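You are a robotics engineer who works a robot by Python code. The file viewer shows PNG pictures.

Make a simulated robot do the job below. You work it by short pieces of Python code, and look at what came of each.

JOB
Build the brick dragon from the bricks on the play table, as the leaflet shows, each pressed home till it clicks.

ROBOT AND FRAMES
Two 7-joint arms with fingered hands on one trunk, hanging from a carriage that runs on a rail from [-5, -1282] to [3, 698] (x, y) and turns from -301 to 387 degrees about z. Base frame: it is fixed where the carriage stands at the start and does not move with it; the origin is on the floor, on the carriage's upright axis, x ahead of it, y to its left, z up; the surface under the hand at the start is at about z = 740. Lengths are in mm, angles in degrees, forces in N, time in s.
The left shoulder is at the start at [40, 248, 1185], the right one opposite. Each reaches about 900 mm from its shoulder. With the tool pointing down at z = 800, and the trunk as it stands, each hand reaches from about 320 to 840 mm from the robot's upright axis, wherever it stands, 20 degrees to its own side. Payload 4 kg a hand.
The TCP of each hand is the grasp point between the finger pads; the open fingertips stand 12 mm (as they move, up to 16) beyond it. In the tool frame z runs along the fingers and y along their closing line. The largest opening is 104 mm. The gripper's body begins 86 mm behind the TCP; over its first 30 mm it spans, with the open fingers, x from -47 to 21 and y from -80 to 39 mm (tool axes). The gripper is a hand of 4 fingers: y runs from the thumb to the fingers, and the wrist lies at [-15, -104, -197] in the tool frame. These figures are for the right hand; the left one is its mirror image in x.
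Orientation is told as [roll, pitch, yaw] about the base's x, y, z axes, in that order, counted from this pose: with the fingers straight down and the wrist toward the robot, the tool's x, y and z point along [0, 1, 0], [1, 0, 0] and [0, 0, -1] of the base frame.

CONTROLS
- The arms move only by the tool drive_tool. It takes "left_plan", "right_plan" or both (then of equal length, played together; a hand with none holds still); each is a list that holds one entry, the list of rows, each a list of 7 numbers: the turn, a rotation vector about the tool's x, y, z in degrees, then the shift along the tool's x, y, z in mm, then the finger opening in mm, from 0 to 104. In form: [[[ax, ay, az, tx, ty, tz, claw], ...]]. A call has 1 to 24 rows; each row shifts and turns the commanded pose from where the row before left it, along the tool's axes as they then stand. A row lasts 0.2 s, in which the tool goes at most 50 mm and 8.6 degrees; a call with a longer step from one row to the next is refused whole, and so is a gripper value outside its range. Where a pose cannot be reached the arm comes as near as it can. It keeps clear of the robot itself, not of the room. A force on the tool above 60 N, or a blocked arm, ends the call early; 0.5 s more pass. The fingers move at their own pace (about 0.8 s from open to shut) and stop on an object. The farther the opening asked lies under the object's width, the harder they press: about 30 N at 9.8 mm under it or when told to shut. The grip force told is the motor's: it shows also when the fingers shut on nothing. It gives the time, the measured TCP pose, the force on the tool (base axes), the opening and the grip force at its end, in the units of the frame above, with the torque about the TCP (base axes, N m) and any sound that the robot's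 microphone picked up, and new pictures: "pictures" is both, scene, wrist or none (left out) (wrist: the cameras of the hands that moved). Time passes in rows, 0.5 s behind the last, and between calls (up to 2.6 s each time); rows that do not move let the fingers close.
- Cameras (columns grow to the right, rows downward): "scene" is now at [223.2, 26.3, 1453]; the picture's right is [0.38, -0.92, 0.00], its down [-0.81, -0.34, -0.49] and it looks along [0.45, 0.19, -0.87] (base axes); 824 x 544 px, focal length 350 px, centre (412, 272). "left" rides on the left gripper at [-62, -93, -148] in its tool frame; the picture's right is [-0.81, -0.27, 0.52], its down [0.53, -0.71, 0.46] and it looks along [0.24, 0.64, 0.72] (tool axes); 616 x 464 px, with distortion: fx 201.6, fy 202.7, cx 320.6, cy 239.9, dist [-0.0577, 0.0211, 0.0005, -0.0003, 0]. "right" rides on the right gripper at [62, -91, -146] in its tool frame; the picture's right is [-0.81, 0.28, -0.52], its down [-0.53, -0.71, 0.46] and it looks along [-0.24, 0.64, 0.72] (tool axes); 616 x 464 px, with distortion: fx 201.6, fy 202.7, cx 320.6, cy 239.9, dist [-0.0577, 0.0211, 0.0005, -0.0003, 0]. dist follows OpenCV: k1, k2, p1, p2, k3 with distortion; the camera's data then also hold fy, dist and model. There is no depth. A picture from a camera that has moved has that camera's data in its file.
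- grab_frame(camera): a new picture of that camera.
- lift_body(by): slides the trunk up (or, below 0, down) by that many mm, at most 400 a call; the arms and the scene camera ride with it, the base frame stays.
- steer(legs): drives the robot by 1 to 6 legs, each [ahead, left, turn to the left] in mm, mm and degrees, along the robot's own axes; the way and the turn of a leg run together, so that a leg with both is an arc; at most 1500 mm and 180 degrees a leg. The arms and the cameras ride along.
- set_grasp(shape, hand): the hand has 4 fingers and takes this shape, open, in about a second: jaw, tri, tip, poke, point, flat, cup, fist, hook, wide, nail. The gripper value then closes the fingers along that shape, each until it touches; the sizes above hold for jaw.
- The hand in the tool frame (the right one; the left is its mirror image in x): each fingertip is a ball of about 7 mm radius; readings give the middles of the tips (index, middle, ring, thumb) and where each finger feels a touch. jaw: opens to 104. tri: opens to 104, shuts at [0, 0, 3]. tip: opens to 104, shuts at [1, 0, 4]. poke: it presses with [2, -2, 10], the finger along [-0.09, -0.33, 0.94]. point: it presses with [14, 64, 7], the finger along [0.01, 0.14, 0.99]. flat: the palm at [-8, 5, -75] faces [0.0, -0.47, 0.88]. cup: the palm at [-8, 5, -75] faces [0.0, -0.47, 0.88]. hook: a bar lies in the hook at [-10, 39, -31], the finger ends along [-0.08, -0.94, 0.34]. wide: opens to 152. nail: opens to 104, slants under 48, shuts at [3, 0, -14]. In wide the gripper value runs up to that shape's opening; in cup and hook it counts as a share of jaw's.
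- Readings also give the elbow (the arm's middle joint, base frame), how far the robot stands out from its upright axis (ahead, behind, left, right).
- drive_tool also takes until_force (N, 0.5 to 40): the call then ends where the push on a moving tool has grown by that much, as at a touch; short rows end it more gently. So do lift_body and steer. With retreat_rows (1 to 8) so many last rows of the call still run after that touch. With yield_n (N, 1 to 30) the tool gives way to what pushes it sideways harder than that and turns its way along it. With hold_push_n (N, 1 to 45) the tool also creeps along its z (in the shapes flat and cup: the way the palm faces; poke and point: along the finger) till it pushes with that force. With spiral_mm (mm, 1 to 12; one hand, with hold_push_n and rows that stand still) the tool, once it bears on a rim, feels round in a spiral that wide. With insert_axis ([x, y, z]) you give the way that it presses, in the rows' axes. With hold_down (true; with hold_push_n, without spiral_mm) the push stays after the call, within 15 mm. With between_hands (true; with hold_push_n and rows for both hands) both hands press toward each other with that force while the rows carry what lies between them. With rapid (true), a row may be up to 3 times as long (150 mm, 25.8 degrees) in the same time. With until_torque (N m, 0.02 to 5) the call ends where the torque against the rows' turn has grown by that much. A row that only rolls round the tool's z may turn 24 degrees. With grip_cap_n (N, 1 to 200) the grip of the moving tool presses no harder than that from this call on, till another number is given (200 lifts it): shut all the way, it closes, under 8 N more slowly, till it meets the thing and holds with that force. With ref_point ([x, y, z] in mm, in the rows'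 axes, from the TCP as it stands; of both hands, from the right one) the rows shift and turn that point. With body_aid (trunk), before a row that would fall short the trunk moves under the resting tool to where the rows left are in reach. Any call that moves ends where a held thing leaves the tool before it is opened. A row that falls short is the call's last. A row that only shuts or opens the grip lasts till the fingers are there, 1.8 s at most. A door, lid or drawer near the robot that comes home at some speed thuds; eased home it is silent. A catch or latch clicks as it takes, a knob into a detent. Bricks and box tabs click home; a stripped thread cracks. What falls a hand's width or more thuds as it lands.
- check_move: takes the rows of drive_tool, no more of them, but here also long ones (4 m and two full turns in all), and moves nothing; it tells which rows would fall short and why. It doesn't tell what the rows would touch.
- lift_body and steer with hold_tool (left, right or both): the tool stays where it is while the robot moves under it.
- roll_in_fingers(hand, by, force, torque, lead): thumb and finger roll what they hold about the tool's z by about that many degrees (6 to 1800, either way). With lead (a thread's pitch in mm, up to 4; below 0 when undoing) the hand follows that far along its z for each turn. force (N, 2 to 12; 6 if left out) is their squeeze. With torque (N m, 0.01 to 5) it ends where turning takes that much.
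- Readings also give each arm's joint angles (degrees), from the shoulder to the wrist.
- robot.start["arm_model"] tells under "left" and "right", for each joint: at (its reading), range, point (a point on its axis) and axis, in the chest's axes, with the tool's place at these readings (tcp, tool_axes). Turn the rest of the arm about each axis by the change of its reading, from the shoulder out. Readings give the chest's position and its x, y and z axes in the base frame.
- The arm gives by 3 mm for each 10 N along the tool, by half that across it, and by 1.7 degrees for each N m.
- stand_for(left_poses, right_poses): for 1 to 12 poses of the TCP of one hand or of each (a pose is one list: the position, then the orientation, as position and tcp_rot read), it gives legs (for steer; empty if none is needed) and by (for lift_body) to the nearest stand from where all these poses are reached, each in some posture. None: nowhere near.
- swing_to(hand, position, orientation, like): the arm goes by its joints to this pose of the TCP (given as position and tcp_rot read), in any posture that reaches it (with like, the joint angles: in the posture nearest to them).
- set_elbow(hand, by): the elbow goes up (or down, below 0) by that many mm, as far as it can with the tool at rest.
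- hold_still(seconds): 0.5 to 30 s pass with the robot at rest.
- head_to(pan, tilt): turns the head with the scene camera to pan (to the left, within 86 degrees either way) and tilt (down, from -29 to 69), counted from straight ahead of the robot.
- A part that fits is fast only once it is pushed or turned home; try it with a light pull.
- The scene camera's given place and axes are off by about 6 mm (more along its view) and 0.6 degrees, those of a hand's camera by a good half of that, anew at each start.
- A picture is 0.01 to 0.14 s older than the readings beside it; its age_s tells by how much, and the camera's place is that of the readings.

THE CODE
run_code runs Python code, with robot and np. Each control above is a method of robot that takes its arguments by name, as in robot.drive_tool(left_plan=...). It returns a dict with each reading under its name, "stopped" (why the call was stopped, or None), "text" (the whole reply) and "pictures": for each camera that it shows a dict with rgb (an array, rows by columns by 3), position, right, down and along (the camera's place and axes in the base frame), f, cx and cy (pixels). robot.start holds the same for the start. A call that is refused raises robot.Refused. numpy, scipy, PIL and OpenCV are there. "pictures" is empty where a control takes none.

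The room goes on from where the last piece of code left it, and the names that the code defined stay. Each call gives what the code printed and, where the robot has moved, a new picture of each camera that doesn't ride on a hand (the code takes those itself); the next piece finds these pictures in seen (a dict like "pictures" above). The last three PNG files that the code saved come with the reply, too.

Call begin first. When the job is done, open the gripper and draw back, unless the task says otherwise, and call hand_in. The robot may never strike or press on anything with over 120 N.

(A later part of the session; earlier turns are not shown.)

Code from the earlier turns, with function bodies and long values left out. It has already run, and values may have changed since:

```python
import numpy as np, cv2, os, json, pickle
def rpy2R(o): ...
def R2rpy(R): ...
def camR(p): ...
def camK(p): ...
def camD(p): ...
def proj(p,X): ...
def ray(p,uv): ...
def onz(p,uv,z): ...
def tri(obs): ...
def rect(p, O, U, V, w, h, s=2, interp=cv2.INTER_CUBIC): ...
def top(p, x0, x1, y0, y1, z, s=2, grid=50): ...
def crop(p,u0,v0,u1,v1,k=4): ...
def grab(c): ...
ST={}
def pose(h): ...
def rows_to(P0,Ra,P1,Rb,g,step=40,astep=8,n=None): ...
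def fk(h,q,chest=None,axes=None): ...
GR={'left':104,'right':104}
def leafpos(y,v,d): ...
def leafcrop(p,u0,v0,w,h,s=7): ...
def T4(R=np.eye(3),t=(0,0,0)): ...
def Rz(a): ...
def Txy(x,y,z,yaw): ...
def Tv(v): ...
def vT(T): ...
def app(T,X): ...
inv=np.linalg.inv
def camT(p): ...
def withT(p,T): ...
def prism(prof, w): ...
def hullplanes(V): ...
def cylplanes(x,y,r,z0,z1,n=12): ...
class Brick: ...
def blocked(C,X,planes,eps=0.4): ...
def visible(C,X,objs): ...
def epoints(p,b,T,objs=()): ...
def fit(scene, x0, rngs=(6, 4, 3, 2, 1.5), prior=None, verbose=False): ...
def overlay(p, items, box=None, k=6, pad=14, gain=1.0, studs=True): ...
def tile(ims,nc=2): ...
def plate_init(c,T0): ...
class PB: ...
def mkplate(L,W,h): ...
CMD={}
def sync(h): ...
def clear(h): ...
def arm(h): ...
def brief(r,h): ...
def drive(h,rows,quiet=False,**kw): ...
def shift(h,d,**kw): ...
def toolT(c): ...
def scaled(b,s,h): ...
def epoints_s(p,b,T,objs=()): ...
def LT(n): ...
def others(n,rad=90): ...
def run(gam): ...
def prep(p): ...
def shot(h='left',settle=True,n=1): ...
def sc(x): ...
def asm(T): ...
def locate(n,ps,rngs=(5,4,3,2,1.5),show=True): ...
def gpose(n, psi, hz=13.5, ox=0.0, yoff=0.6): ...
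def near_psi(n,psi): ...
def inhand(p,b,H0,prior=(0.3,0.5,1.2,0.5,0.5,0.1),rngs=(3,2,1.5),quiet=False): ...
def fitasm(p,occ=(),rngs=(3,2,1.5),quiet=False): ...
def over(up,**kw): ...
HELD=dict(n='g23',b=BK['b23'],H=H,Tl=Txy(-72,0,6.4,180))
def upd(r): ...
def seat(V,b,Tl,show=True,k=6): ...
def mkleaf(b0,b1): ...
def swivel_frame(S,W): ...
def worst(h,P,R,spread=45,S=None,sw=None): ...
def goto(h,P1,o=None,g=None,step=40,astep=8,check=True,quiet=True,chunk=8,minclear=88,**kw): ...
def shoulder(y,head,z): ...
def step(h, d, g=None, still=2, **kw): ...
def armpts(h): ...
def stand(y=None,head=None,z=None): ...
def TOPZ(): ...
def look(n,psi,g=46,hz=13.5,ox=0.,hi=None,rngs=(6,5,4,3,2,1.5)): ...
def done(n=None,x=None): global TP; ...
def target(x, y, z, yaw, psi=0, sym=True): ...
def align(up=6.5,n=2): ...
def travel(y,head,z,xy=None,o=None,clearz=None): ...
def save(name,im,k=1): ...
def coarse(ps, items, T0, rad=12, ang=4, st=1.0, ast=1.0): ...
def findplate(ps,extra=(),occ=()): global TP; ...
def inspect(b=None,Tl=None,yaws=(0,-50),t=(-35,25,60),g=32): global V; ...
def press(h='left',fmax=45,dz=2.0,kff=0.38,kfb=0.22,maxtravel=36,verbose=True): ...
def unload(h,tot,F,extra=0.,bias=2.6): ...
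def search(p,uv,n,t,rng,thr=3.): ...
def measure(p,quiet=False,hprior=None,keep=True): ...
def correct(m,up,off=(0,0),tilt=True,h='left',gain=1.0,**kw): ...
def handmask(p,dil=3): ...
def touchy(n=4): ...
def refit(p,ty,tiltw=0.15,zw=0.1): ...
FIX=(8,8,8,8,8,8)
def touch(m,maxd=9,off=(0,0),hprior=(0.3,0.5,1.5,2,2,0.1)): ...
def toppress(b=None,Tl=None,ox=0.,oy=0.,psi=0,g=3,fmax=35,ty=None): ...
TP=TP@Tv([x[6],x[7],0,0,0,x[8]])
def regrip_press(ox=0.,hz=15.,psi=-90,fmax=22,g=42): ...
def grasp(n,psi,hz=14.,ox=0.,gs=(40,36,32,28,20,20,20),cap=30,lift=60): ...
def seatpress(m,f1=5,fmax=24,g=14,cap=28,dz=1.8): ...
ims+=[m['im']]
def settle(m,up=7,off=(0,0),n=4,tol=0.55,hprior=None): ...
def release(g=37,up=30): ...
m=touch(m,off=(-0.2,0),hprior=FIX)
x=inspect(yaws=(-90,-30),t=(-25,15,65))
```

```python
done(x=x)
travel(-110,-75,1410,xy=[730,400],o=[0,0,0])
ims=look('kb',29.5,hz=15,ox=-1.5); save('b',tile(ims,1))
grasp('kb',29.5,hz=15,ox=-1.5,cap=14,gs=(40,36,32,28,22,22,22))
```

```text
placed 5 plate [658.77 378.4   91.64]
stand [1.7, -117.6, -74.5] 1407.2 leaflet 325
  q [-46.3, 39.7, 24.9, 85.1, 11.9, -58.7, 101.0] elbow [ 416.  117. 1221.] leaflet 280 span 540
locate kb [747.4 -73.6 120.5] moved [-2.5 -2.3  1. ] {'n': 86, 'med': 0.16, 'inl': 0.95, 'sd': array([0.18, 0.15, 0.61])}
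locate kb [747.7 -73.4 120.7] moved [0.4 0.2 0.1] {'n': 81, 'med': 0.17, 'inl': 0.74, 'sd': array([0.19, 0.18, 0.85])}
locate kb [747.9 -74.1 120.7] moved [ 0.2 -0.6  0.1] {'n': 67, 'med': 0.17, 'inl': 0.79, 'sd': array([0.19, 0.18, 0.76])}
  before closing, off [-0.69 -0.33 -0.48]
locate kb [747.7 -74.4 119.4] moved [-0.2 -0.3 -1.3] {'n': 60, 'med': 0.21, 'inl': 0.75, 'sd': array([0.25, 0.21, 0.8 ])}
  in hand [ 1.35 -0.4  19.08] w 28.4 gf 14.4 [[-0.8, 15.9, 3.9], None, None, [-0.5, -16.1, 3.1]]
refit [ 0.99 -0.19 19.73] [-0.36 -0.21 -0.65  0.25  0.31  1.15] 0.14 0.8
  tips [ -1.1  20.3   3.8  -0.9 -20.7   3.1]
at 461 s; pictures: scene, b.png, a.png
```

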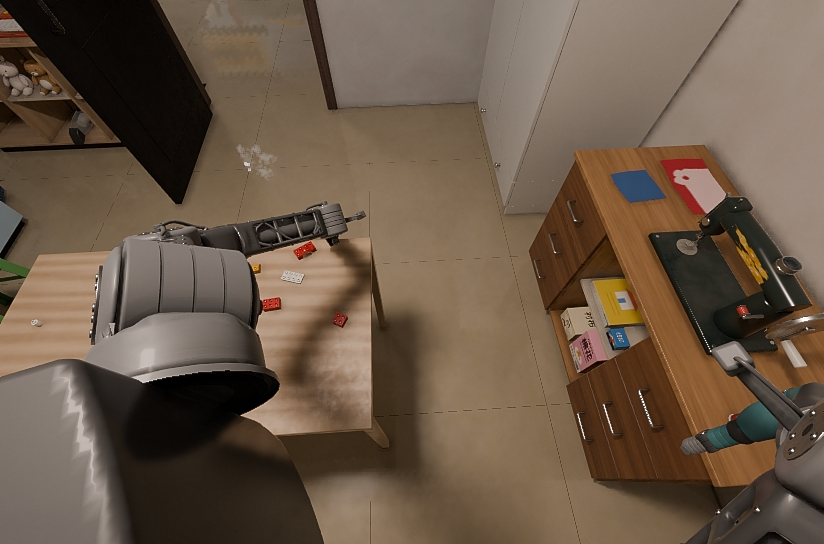

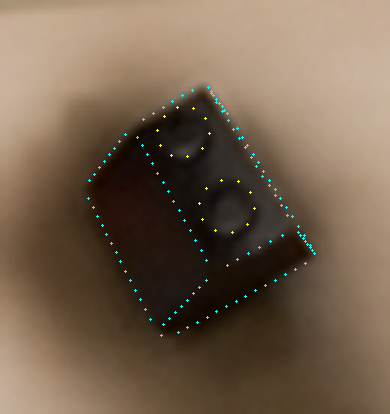

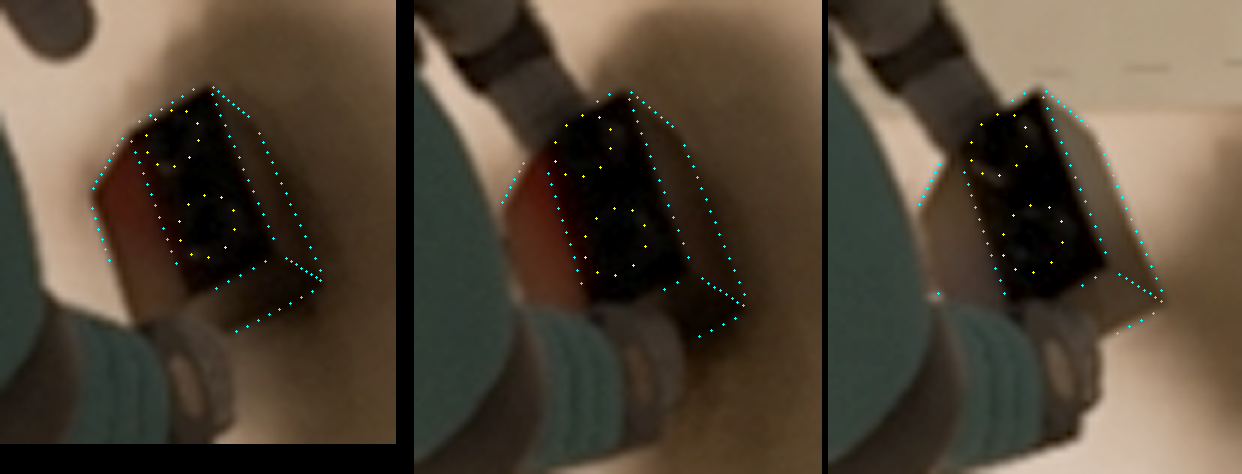

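```python
travel(500,-75,1400,xy=[720,-100],o=[0,0,-30])
target(32,-32,6.4,-90,psi=-90,sym=False); over(45); arm('left')
p=shot(); findplate([p],occ=[(HELD['b'],p['T']@HELD['H'])])
m=measure(p); ims=[m['im']]; correct(m,26,off=(2,0),step=10,gain=0.7,tilt=False); m=measure(shot()); ims+=[m['im']]
save('c',tile(ims))
```

```text
stand [2.2, 503.8, -74.5] 1402.1 leaflet 330
hand at seat [  0.2   -0.24 -88.34]
  q [-23.6, 75.9, -34.8, 67.3, 10.0, 24.0, 57.3] elbow [ 547.  629. 1304.] leaflet 306 span 597
plate moved [ 0.3  -1.07 -0.04] now [659.83 378.73  91.6 ] 0.23 0.89
in hand change [-0.57  0.03 -0.02  0.13  0.44 -0.11] 70 0.19 0.86
plate [-0.13  0.01 -0.37  0.02  0.    0.03] 580 0.21 0.9 [0.11 0.06 0.2  0.1  0.09 0.06]
brick from its seat (own axes) [-2.89 -2.64 44.32 -0.02  0.23 -0.17] tips x [-1.1 -0.9]
in hand change [-0.45  0.11 -0.05  0.15  0.35  0.06] 67 0.26 0.88
plate [-0.41  0.31  0.21  0.01  0.03  0.09] 592 0.2 0.89 [0.1  0.06 0.18 0.1  0.09 0.05]
brick from its seat (own axes) [ 2.11 -0.53 26.04  0.03  0.17 -0.04] tips x [-1.1 -0.9]
at 473 s; pictures: scene, c.png
```

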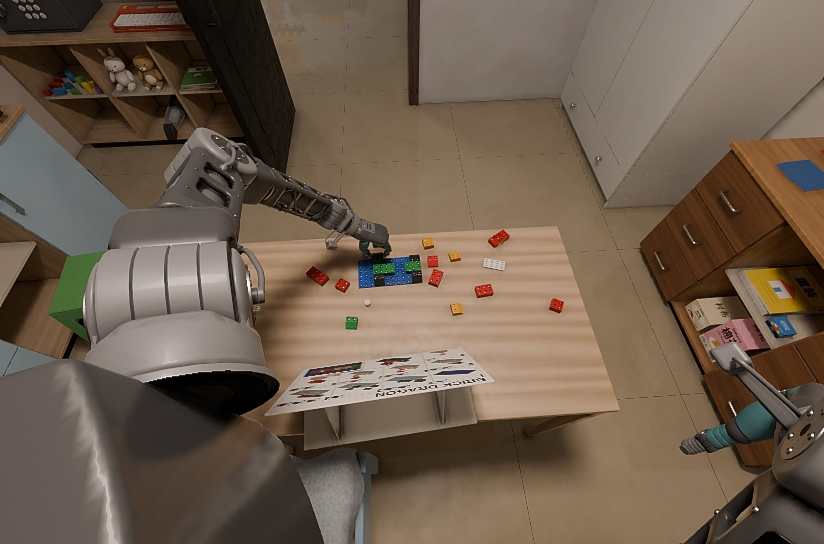

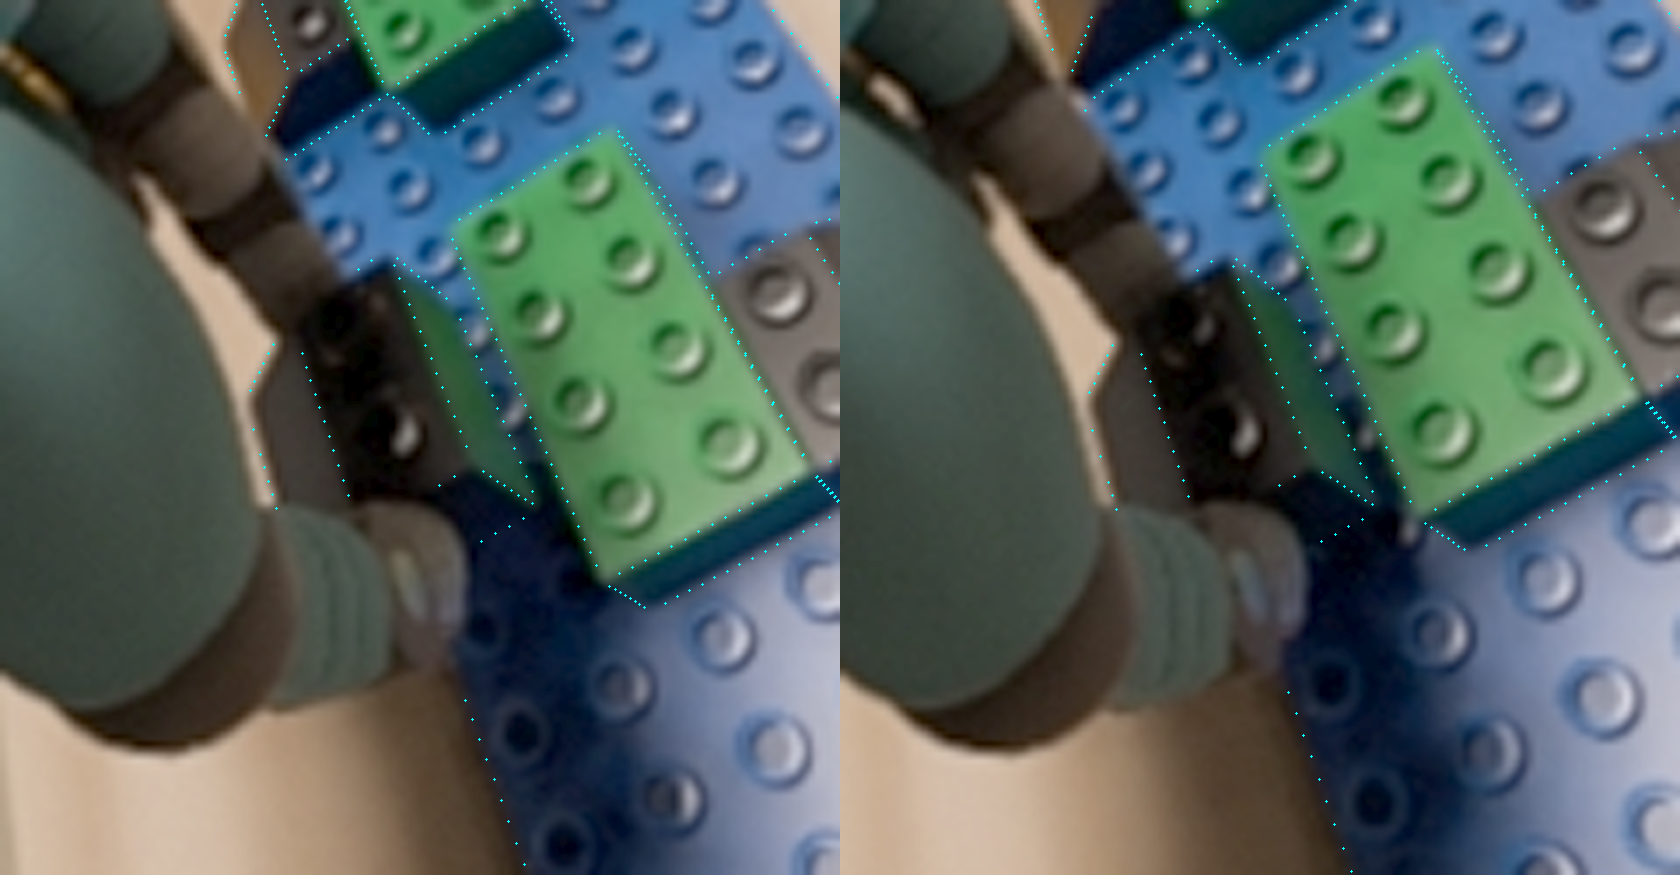

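```python
HELD['H']=m['H']
correct(m,8,off=(2.0,0),gain=0.7,step=6,until_force=3,tilt=False); m=measure(shot(),hprior=FIX)
m=settle(m,off=(0.0,0))
m=touch(m,off=(-0.2,0),hprior=FIX)
ok=seatpress(m)
x=inspect(yaws=(-90,-30),t=(-25,15,65))
```

```text
in hand change [ 0.05 -0.01  0.02  0.    0.01 -0.  ] 64 0.41 0.64
plate [-0.47  1.08  0.17  0.03  0.05  0.08] 568 0.2 0.88 [0.1  0.05 0.16 0.1  0.08 0.05]
brick from its seat (own axes) [ 2.24 -0.63  6.45  0.05  0.16 -0.06] tips x [-1.1 -0.9]
brick from its seat (own axes) [ 1.29 -0.49  7.5   0.04  0.15  0.42] tips x [-1.1 -0.9]
brick from its seat (own axes) [-0.24  0.91  6.27  0.06  0.15 -0.05] tips x [-1.1 -0.9]
brick from its seat (own axes) [-0.4  -0.19  7.53 -0.01  0.16 -0.  ] tips x [-1.1 -0.9]
left P [691.4, 411.7, 769.3] o [0.4, -0.4, -88.4] F [0.4, 0.2, 1.3] M [-0.02, -0.02, -0.03] w 28.3 gf 13.8 stop stopped in row 11 (left hand): the force on the tool changed by as much as was asked; the commanded pose now lies on the row's line, as far along as the tool got
    | left_touch: [[-0.5, 15.8, 4.2], -, -, [-1.2, -15.9, 3.0]]
    | stopped in row 11 (left hand): the force on the tool changed by as much as was asked; the commanded pose now lies on the row's line, as far along as the tool got
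in hand change [ 0.02 -0.01  0.02  0.    0.01  0.  ] 42 0.51 0.62
plate [0.35 0.47 0.36 0.03 0.04 0.22] 556 0.19 0.87 [0.1  0.05 0.16 0.1  0.08 0.05]
brick from its seat (own axes) [ 0.43  0.08  3.24  0.05  0.18 -0.22] tips x [-1.1 -0.9]
  press 3/-0.4(-0,-0) 6/-2.0(-1,-0)
  no click cmd [-1.   0.2 -2.7] P [689.6, 412.1, 767.3] M [-0.03, -0.04, -0.02] touch [[-0.6, 15.8, 4.6], None, None, [-0.7, -15.8, 2.4]]
  grip 28.3 [[1.1, 19.7, 3.4], [8.6, -2.7, -57.3], [25.5, -4.2, -64.5], [-0.1, -19.8, 3.0]]
  ** SOUND 486.5 heard: click
  press 9/-0.3(-1,0) 10/-0.5(-2,0) 10/-2.6(1,1) 12/-2.4(1,1)
  CLICK cmd [-3.1  0.9 -7.2] P [689.6, 412.3, 764.9] M [0.02, -0.01, 0.03] touch [[-0.3, 16.1, 2.6], None, None, [-0.1, -15.6, 3.6]]
  unload 6(-1,1) 3(-1,0) -0(0,0) moved [ 1.1 -0.1  1.6]
  open: F [-0.3, 0.0, -0.4] None
plate moved [ 0.04 -1.88 -0.54] now [661.7  378.83  91.06] 0.36 0.72
seat [ 0.3   0.01 -0.15  0.57 -2.43  0.15] sd [0.31 0.27 0.58 0.83 0.81 0.61] plate [-0.07 -0.21  0.06] 0.17 0.89
at 496 s; pictures: scene, b.png, a.png
```

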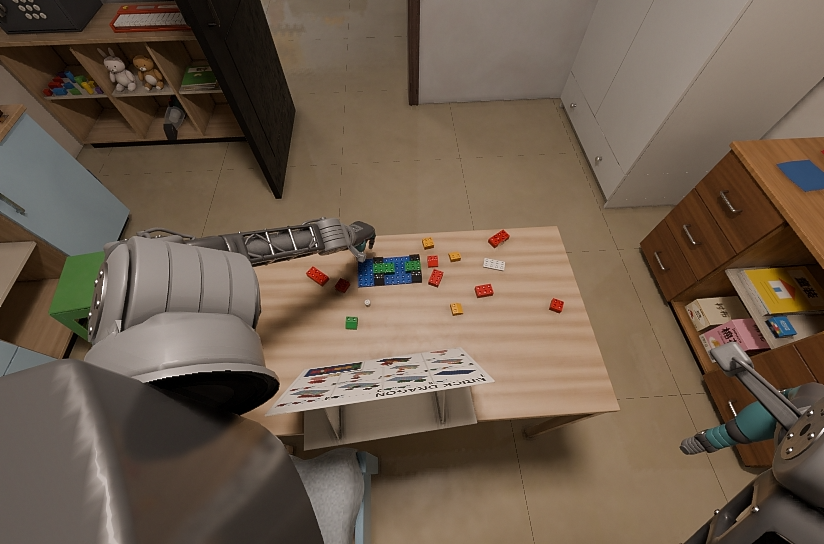

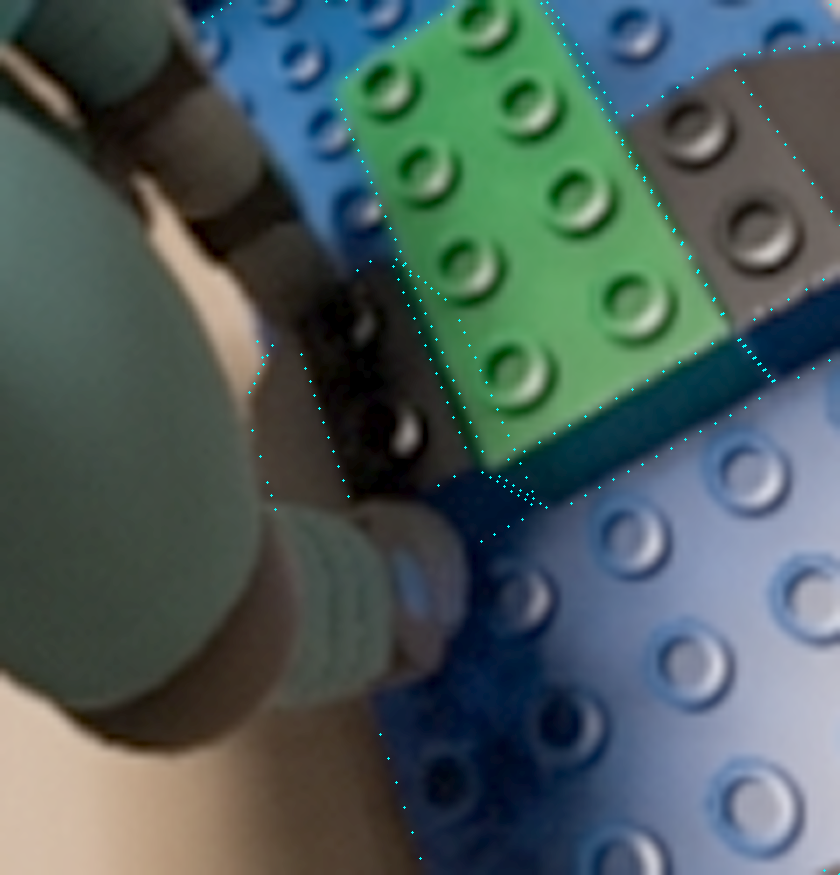

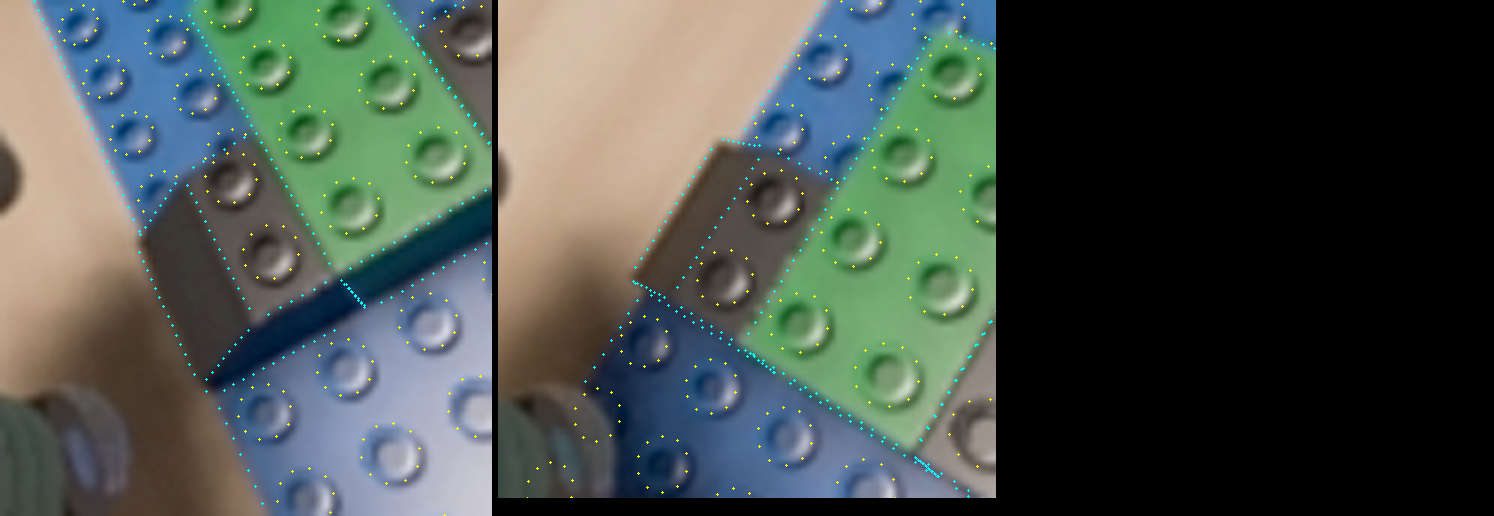

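```python
done(x=x)
travel(260,-70,1445,xy=[650,440],o=[0,0,10])
def shape(s):
    r=upd(robot.set_grasp(shape=s,hand='left')); GR['left']=104; sync('left')
shape('tri')
ims=look('r23a',64.5,g=42,hz=15.5); save('b',tile(ims,1)); print(ST['left_fingertips'])
```

```text
placed 6 plate [661.91 378.76  91.12]
stand [6.7, 262.3, -69.8] 1442.0 leaflet 200
  q [-19.1, 13.4, 21.0, 89.7, -14.2, -92.6, 116.5] elbow [ 303.  409. 1137.] leaflet 150 span 523
locate r23a [622.7 240.4 -25.8] moved [-0.6  0.2 -0.2] {'n': 115, 'med': 0.1, 'inl': 0.98, 'sd': array([0.12, 0.11, 0.37])}
[[-7.4, 28.2, 4.5], [8.7, 28.3, 3.9], [24.8, -7.0, -56.0], [0.1, -27.6, 3.0]]
at 506 s; pictures: scene, b.png
```

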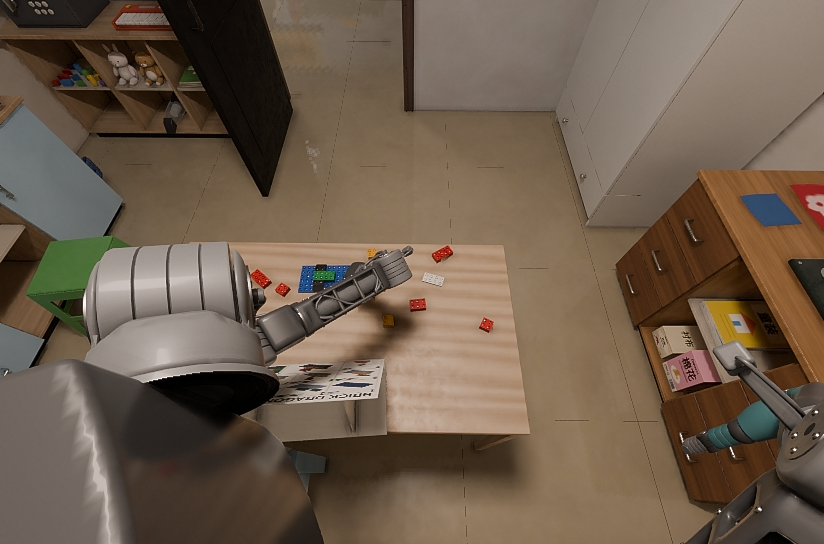

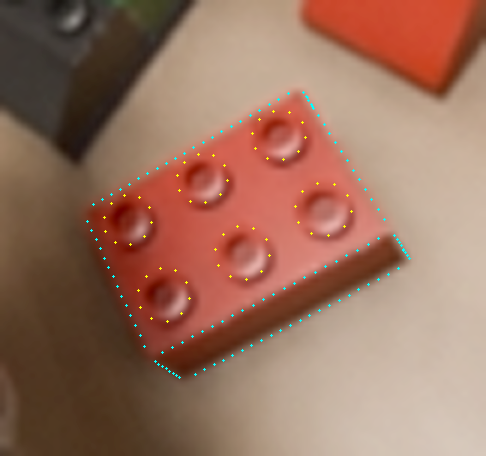

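```python
grasp('r23a',64.5,hz=15.5,gs=(38,35,32,28,19,19,19),cap=26)
travel(480,-70,1445,o=[0,0,10])
target(24,0,25.6,0); over(40); arm('left')
p=shot(); findplate([p],occ=[(HELD['b'],p['T']@HELD['H'])])
m=measure(p); HELD['H']=m['H']; correct(m,9,step=10,gain=0.8,until_force=3); m=measure(shot()); save('c',m['im'])
```

```text
locate r23a [622.6 240.5 -25.2] moved [-0.1  0.1  0.6] {'n': 87, 'med': 0.15, 'inl': 0.77, 'sd': array([0.14, 0.16, 0.47])}
left P [624.2, 240.4, 764.7] o [-0.4, -0.2, 64.8] F [-0.1, -0.3, 1.4] M [0.02, -0.01, 0.04] w 40.5 gf 0.1 stop stopped in row 3 (left hand): the force on the tool changed by as much as was asked; the commanded pose now lies on the row's line, as far along as the tool got
    | left_touch: [-, [8.8, 45.4, 0.6], -, -]
    | stopped in row 3 (left hand): the force on the tool changed by as much as was asked; the commanded pose now lies on the row's line, as far along as the tool got
Traceback (most recent call last):
  File "code72", line 2, in <module>
    grasp('r23a',64.5,hz=15.5,gs=(38,35,32,28,19,19,19),cap=26)
    ~~~~~^^^^^^^^^^^^^^^^^^^^^^^^^^^^^^^^^^^^^^^^^^^^^^^^^^^^^^
  File "code63", line 9, in grasp
    if r['stopped']: raise RuntimeError('touched on the way down')
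                     ^^^^^^^^^^^^^^^^^^^^^^^^^^^^^^^^^^^^^^^^^^^^^
RuntimeError: touched on the way down
at 509 s; pictures: scene
```

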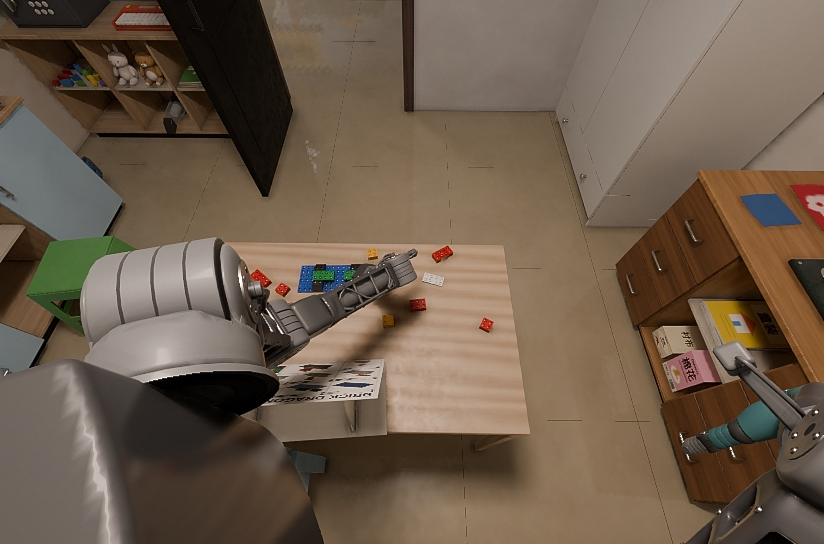

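```python
sync('left'); shift('left',[0,0,45],step=10); sync('left')
def slideplate(d,lx=-4,z=6.4,hz=15,g=44):
    global TP
    R=rpy2R([0,0,vT(TP)[5]-90]);Pp=app(TP,np.array([lx,0,z+hz+3.6]))-R[:,1]*0.8
    goto('left',Pp+[0,0,45],R,g=g);p=shot();findplate([p])
    R=rpy2R([0,0,vT(TP)[5]-90]);Pp=app(TP,np.array([lx,0,z+hz+3.6]))-R[:,1]*0.8
    goto('left',Pp+[0,0,20],R,step=10);p=shot();e=Pp-p['T'][:3,3];step('left',e*[0.7,0.7,0],still=1)
    r=shift('left',[0,0,e[2]],step=5,until_force=3,check=False)
    if r['stopped']: raise RuntimeError('touched')
    drive('left',[[0,0,0,0,0,0,q] for q in (38,34,30,24,24)],grip_cap_n=12,quiet=True)
    r=shift('left',[d[0],d[1],0],step=2.5,check=False,quiet=False);release(g=40,up=40)
    TP=T4(t=[d[0],d[1],0])@TP;findplate([shot()])
goto('left',[650,330,830],[0,0,10])
slideplate([2,15])
```

```text
plate moved [2.6  0.17 0.24] now [661.69 381.35  91.37] 0.21 0.78
left P [662.6, 390.4, 764.4] o [0.1, 0.2, 1.1] F [-0.7, -1.1, 0.7] M [0.0, 0.02, 0.0] w 29.1 gf 12.1 stop None
    | left_touch: [[-7.7, 16.1, 4.3], [9.2, 16.4, 4.1], -, [0.2, -14.6, 2.2]]
  open: F [0.6, 0.1, 0.1] None
plate moved [-1.09  1.94  0.13] now [661.78 395.22  91.5 ] 0.24 0.8
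at 525 s; pictures: scene
```

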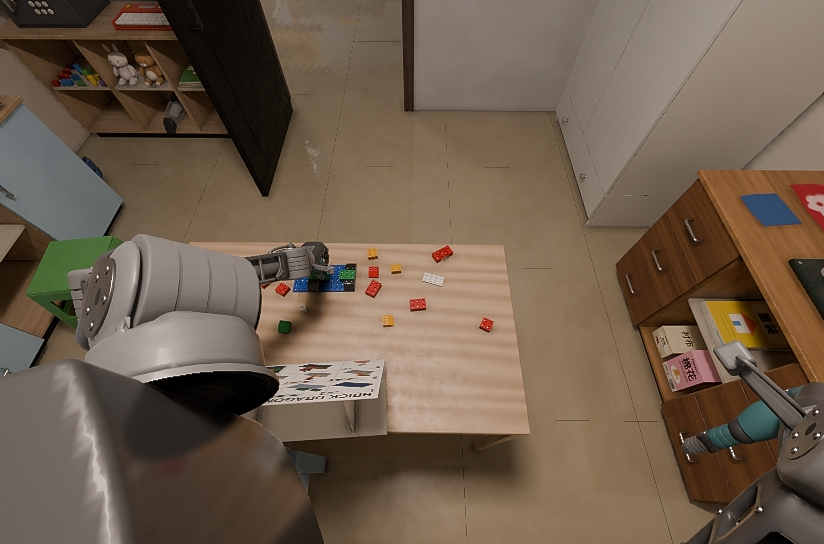

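```python
ims=look('r23a',64.5,g=42,hz=15.5,hi=835)
grasp('r23a',64.5,hz=15.5,gs=(38,35,32,28,19,19,19),cap=26)
travel(480,-70,1445,o=[0,0,10])
target(24,0,25.6,0); over(40); arm('left')
p=shot(); findplate([p],occ=[(HELD['b'],p['T']@HELD['H'])])
m=measure(p); HELD['H']=m['H']; correct(m,9,step=10,gain=0.8,until_force=3); m=measure(shot()); save('c',m['im'])
```

```text
q [-18.3, 12.7, 22.0, 89.2, -15.1, -92.5, 115.6] elbow [ 301.  405. 1134.] leaflet 147 span 525
locate r23a [622.7 240.2 -25.5] moved [ 0.1 -0.3 -0.4] {'n': 129, 'med': 0.13, 'inl': 0.98, 'sd': array([0.11, 0.1 , 0.36])}
locate r23a [622.6 239.  -25.4] moved [-0.  -1.2  0.2] {'n': 81, 'med': 0.15, 'inl': 0.69, 'sd': array([0.14, 0.16, 0.49])}
locate r23a [622.6 240.8 -25.5] moved [-0.   1.7 -0.2] {'n': 65, 'med': 0.15, 'inl': 0.82, 'sd': array([0.13, 0.18, 0.52])}
  before closing, off [ 0.76 -1.38  1.28]
locate r23a [622.9 239.8 -25.6] moved [ 0.3 -1.  -0. ] {'n': 62, 'med': 0.16, 'inl': 0.74, 'sd': array([0.14, 0.21, 0.56])}
  before closing, off [-0.22 -0.29  0.03]
locate r23a [623.2 240.2 -26.4] moved [ 0.3  0.4 -0.8] {'n': 52, 'med': 0.1, 'inl': 0.79, 'sd': array([0.15, 0.26, 0.59])}
  in hand [ 0.02  0.93 19.06] w 26.1 gf 22.6 [[-8.7, 17.7, 4.0], [8.0, 17.4, 4.4], None, [-0.9, -14.8, 2.4]]
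refit [ 0.32  0.86 19.32] [-0.3  -0.08 -0.26 -0.18  0.81  0.89] 0.14 0.95
  tips [ -9.6  21.3   3.7  -0.9 -18.8   1.7]
stand [1.8, 490.8, -70.3] 1442.3 leaflet 223
hand at seat [-1.18 -0.21  1.15]
  q [-29.0, 31.6, 11.1, 88.3, -4.2, -52.4, 82.4] elbow [ 377.  695. 1189.] leaflet 247 span 528
plate moved [0.59 0.29 0.01] now [661.47 395.8   91.52] 0.24 0.84
in hand change [-0.2   0.39 -0.04  0.13  0.21  0.25] 56 0.12 0.89
plate [-0.06 -0.24 -0.73  0.01 -0.01 -0.01] 620 0.19 0.85 [0.06 0.09 0.19 0.1  0.1  0.07]
brick from its seat (own axes) [-4.02 -1.4  41.21  0.17  0.39  0.56] tips x [-9.6 -0.9]
in hand change [-0.16  0.06 -0.06  0.12  0.21  0.16] 54 0.14 0.85
plate [-0.43 -0.27  0.39 -0.01 -0.02 -0.07] 567 0.18 0.85 [0.06 0.08 0.16 0.1  0.09 0.07]
brick from its seat (own axes) [ 1.98  0.16  8.49  0.2   0.08 -0.24] tips x [-9.6 -0.9]
at 547 s; pictures: scene, a.png, c.png
```

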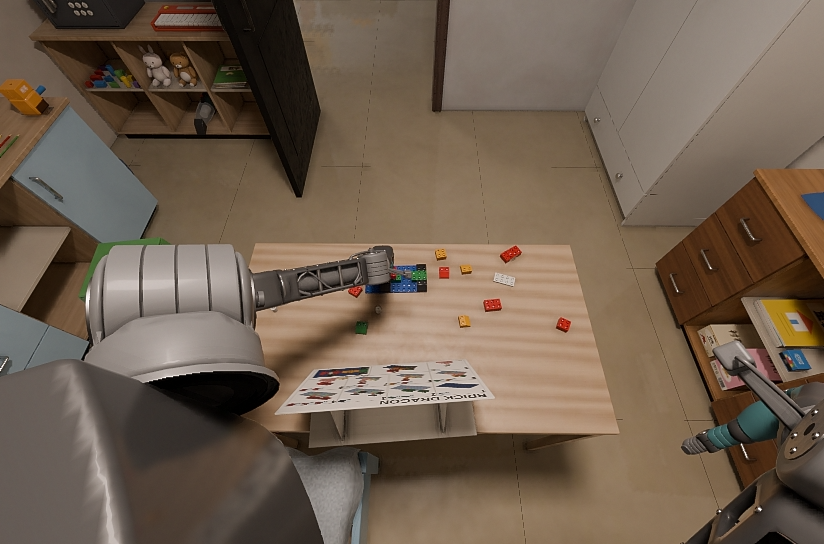

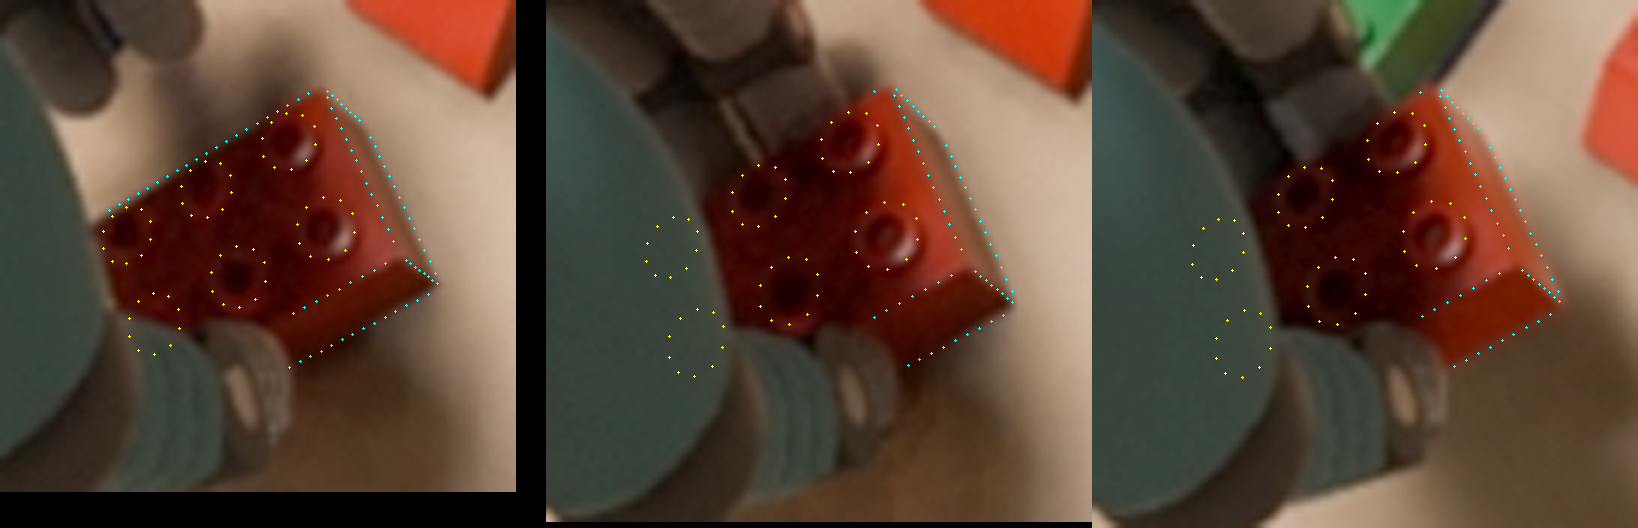

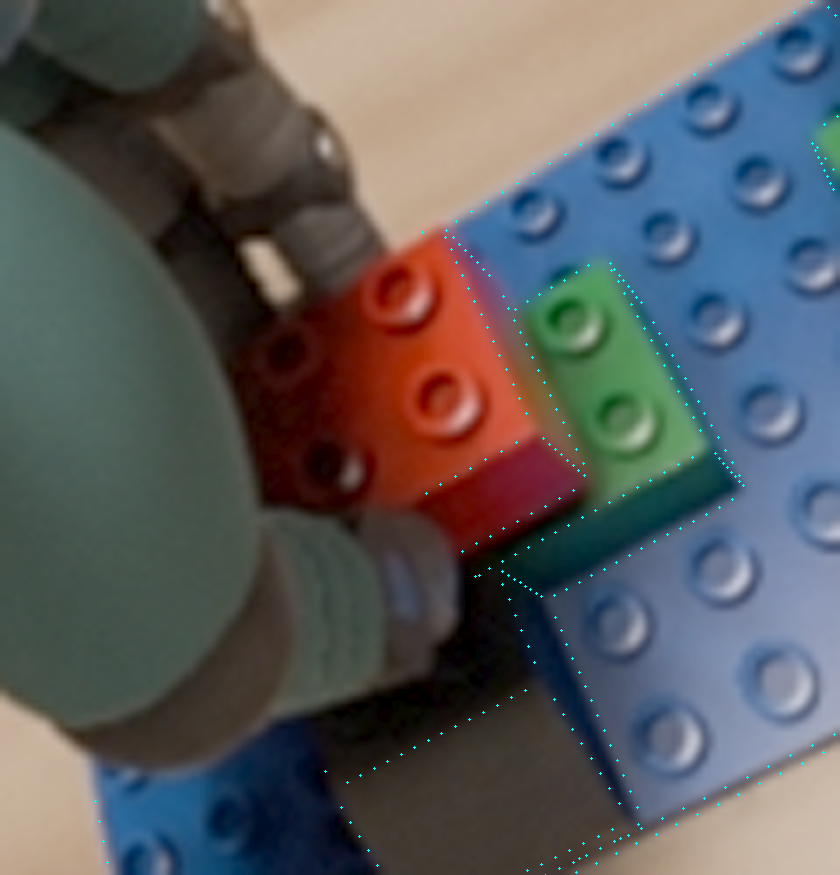

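```python
HELD['H']=m['H']
m=settle(m); m=touch(m,hprior=FIX)
ok=seatpress(m,f1=6,fmax=32,g=14,cap=36)
x=inspect(yaws=(0,-50),t=(-25,15,65))
```

```text
brick from its seat (own axes) [ 0.62  1.01  7.08  0.19  0.09 -0.23] tips x [-9.6 -0.9]
brick from its seat (own axes) [ 0.56 -0.38  6.97 -0.36  0.11  0.27] tips x [-9.6 -0.9]
brick from its seat (own axes) [ 0.11  0.63  7.31  0.14 -0.45  0.27] tips x [-9.  0.]
brick from its seat (own axes) [ 0.89  0.65  7.16  0.15  0.1  -0.22] tips x [-9.  0.]
left P [660.2, 420.2, 788.7] o [-1.4, -0.2, 0.5] F [0.4, -0.6, 1.3] M [0.0, -0.02, -0.01] w 26.3 gf 22.0 stop stopped in row 6 (left hand): the force on the tool changed by as much as was asked; the commanded pose now lies on the row's line, as far along as the tool got
    | left_touch: [[-9.4, 16.6, 3.3], [7.6, 17.1, 3.7], -, [-2.1, -14.9, 2.1]]
    | stopped in row 6 (left hand): the force on the tool changed by as much as was asked; the commanded pose now lies on the row's line, as far along as the tool got
in hand change [ 0.04  0.03  0.   -0.01  0.01  0.01] 38 0.56 0.55
plate [ 0.53 -1.21  0.96 -0.   -0.02 -0.07] 558 0.2 0.82 [0.06 0.09 0.15 0.09 0.09 0.07]
brick from its seat (own axes) [ 0.23 -0.38  3.77  0.21  0.15 -0.24] tips x [-9.  -1.9]
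  press 2/-0.1(-1,0) 4/-0.2(2,0) 6/-0.4(1,1) 8/-1.4(0,0)
  no click cmd [-1.5  0.8 -5. ] P [659.2, 419.1, 787.3] M [0.02, 0.02, 0.0] touch [[-8.8, 17.0, 3.7], [7.5, 17.0, 4.0], None, [-1.1, -15.1, 2.0]]
  grip 29.9 [[-8.9, 20.7, 4.2], [8.6, 20.7, 3.7], [25.0, -5.2, -64.4], [-0.4, -19.1, 2.5]]
  press 13/-0.3(-1,2) 14/-0.5(-0,2) 19/-0.3(-3,2) 21/-0.5(-2,1) 26/-1.9(-2,2) 28/-2.0(-0,1) 29/-2.2(1,-0) 30/-3.8(1,0) 32/-4.0(1,0) 32/-4.2(1,0) 32/-3.5(0,0)
  no click cmd [ -7.2   4.2 -17.6] P [660.8, 418.2, 783.8] M [0.03, -0.06, -0.06] touch [[-7.6, 16.2, 4.0], [8.9, 15.5, 1.4], None, [-0.7, -15.6, 2.0]]
  unload 25(-0,-1) 20(-1,0) 17(-2,-0) 10(0,-1) 4(1,-0) 3(-1,1) 1(-0,-0) moved [0.  0.  1.2]
  open: F [-0.3, -0.2, 0.8] None
plate moved [-0.73 -1.45 -0.33] now [662.94 395.11  91.18] 0.47 0.64
seat [ 0.82 -0.33  3.09  0.87  2.08  0.58] sd [0.18 0.26 0.43 0.51 0.59 0.34] plate [0.25 0.34 0.24] 0.21 0.84
at 577 s; pictures: scene, b.png, a.png
```

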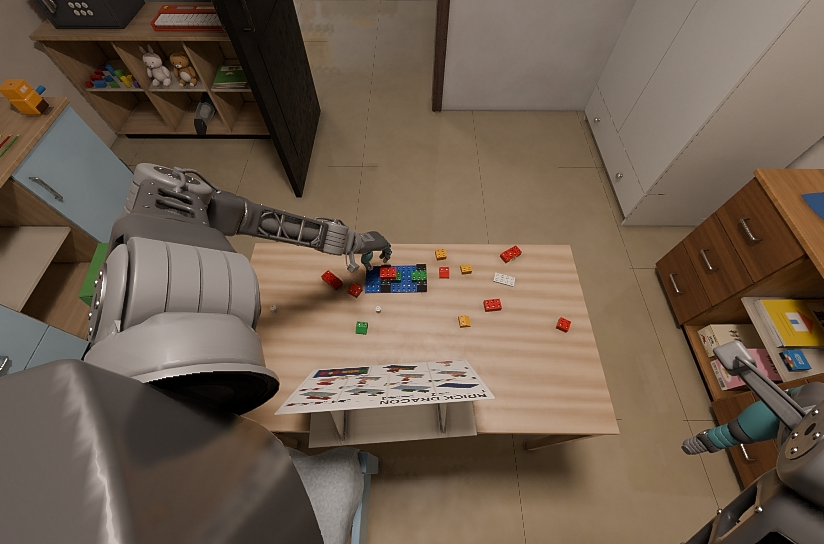

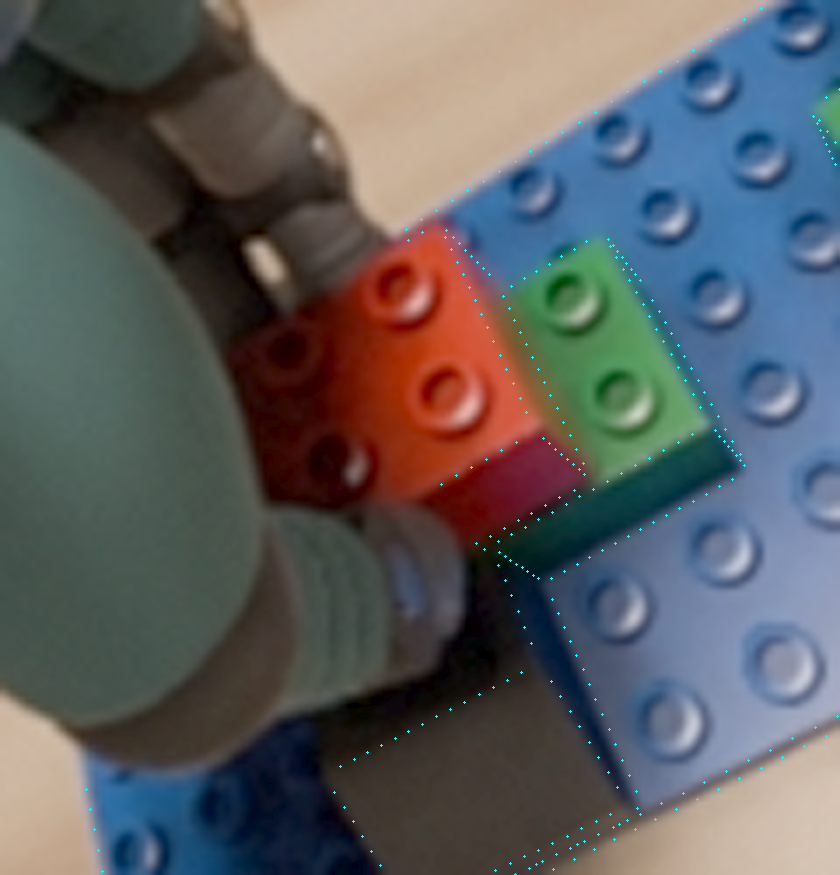

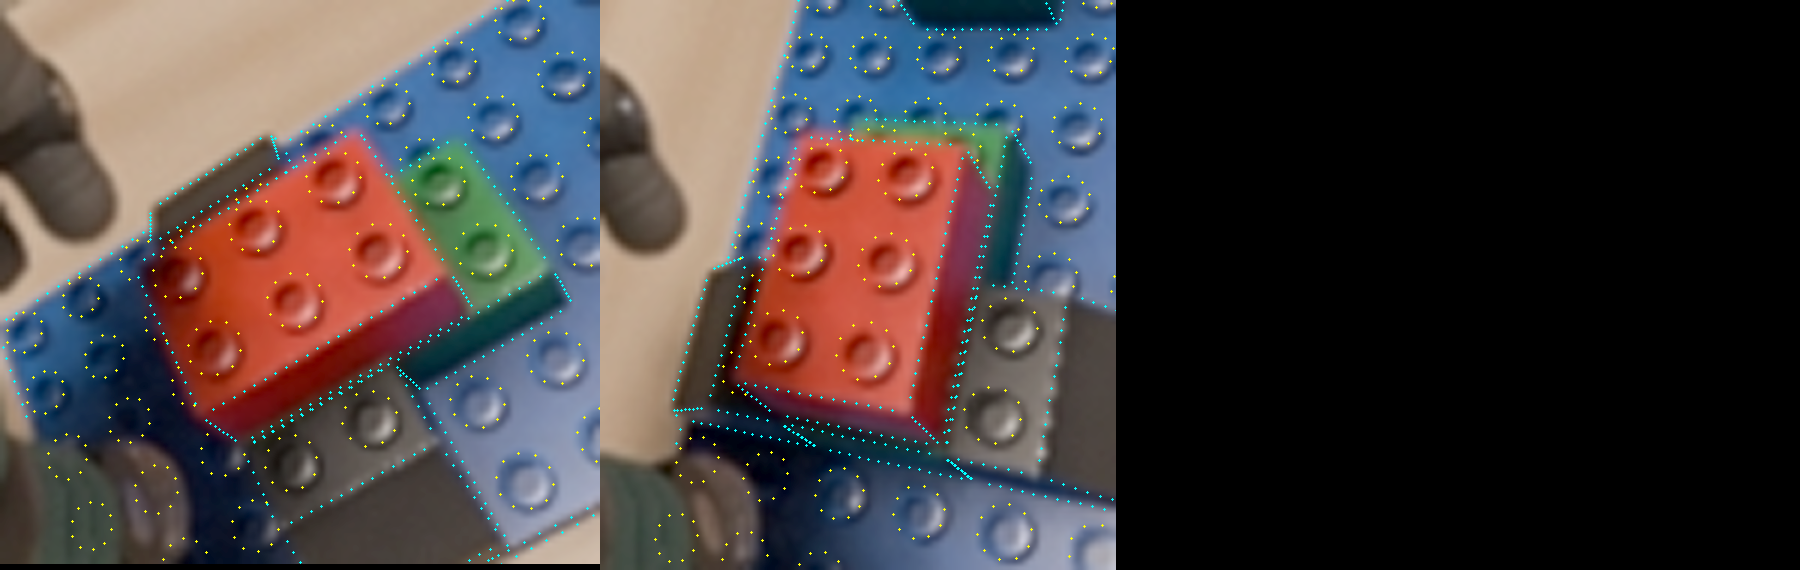

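```python
TP=TP@Tv([x[6],x[7],0,0,0,x[8]])
def regrasp(x,hz=15.,ox=0.,psi=0,g=44,gs=(38,34,30,19,19,19),cap=24):
    b=HELD['b'];Tl=HELD['Tl']@Tv(x[:6]);R=rpy2R([0,0,vT(TP)[5]-90+psi])
    Pp=app(TP@Tl,np.array([ox,0,hz+3.6]))-R[:,1]*0.8
    goto('left',Pp+[0,0,40],R,g=g);goto('left',Pp+[0,0,18],R,step=10)
    p=shot();e=Pp-p['T'][:3,3];step('left',e*[0.7,0.7,0],still=1)
    r=shift('left',[0,0,e[2]],step=5,until_force=3,check=False)
    if r['stopped']: raise RuntimeError('touched')
    drive('left',[[0,0,0,0,0,0,q] for q in gs],grip_cap_n=cap,quiet=True)
    p=shot();HELD['H']=inv(p['T'])@TP@Tl;print(HELD['H'][:3,3])
    shift('left',[0,0,14],step=4,check=False);p=shot(n=2);refit(p,touchy(3)-0.1,tiltw=0.4,zw=0.8)
    return p
p=regrasp(x); m=measure(p,hprior=FIX); save('a',m['im'])
```

```text
[ 0.91  0.45 17.79]
refit [ 1.8   1.35 16.84] [-0.92  0.92  0.91  0.26 -2.07 -0.46] 0.11 0.97
in hand change [ 0.    0.02  0.01 -0.   -0.   -0.  ] 58 0.11 0.97
plate [-0.65  1.29  1.25  0.01 -0.    0.24] 580 0.21 0.82 [0.06 0.08 0.16 0.1  0.1  0.07]
brick from its seat (own axes) [-2.12  0.35 17.73  1.11  0.03 -0.15] tips x [-8.8 -0.3]
at 588 s; pictures: scene, a.png
```

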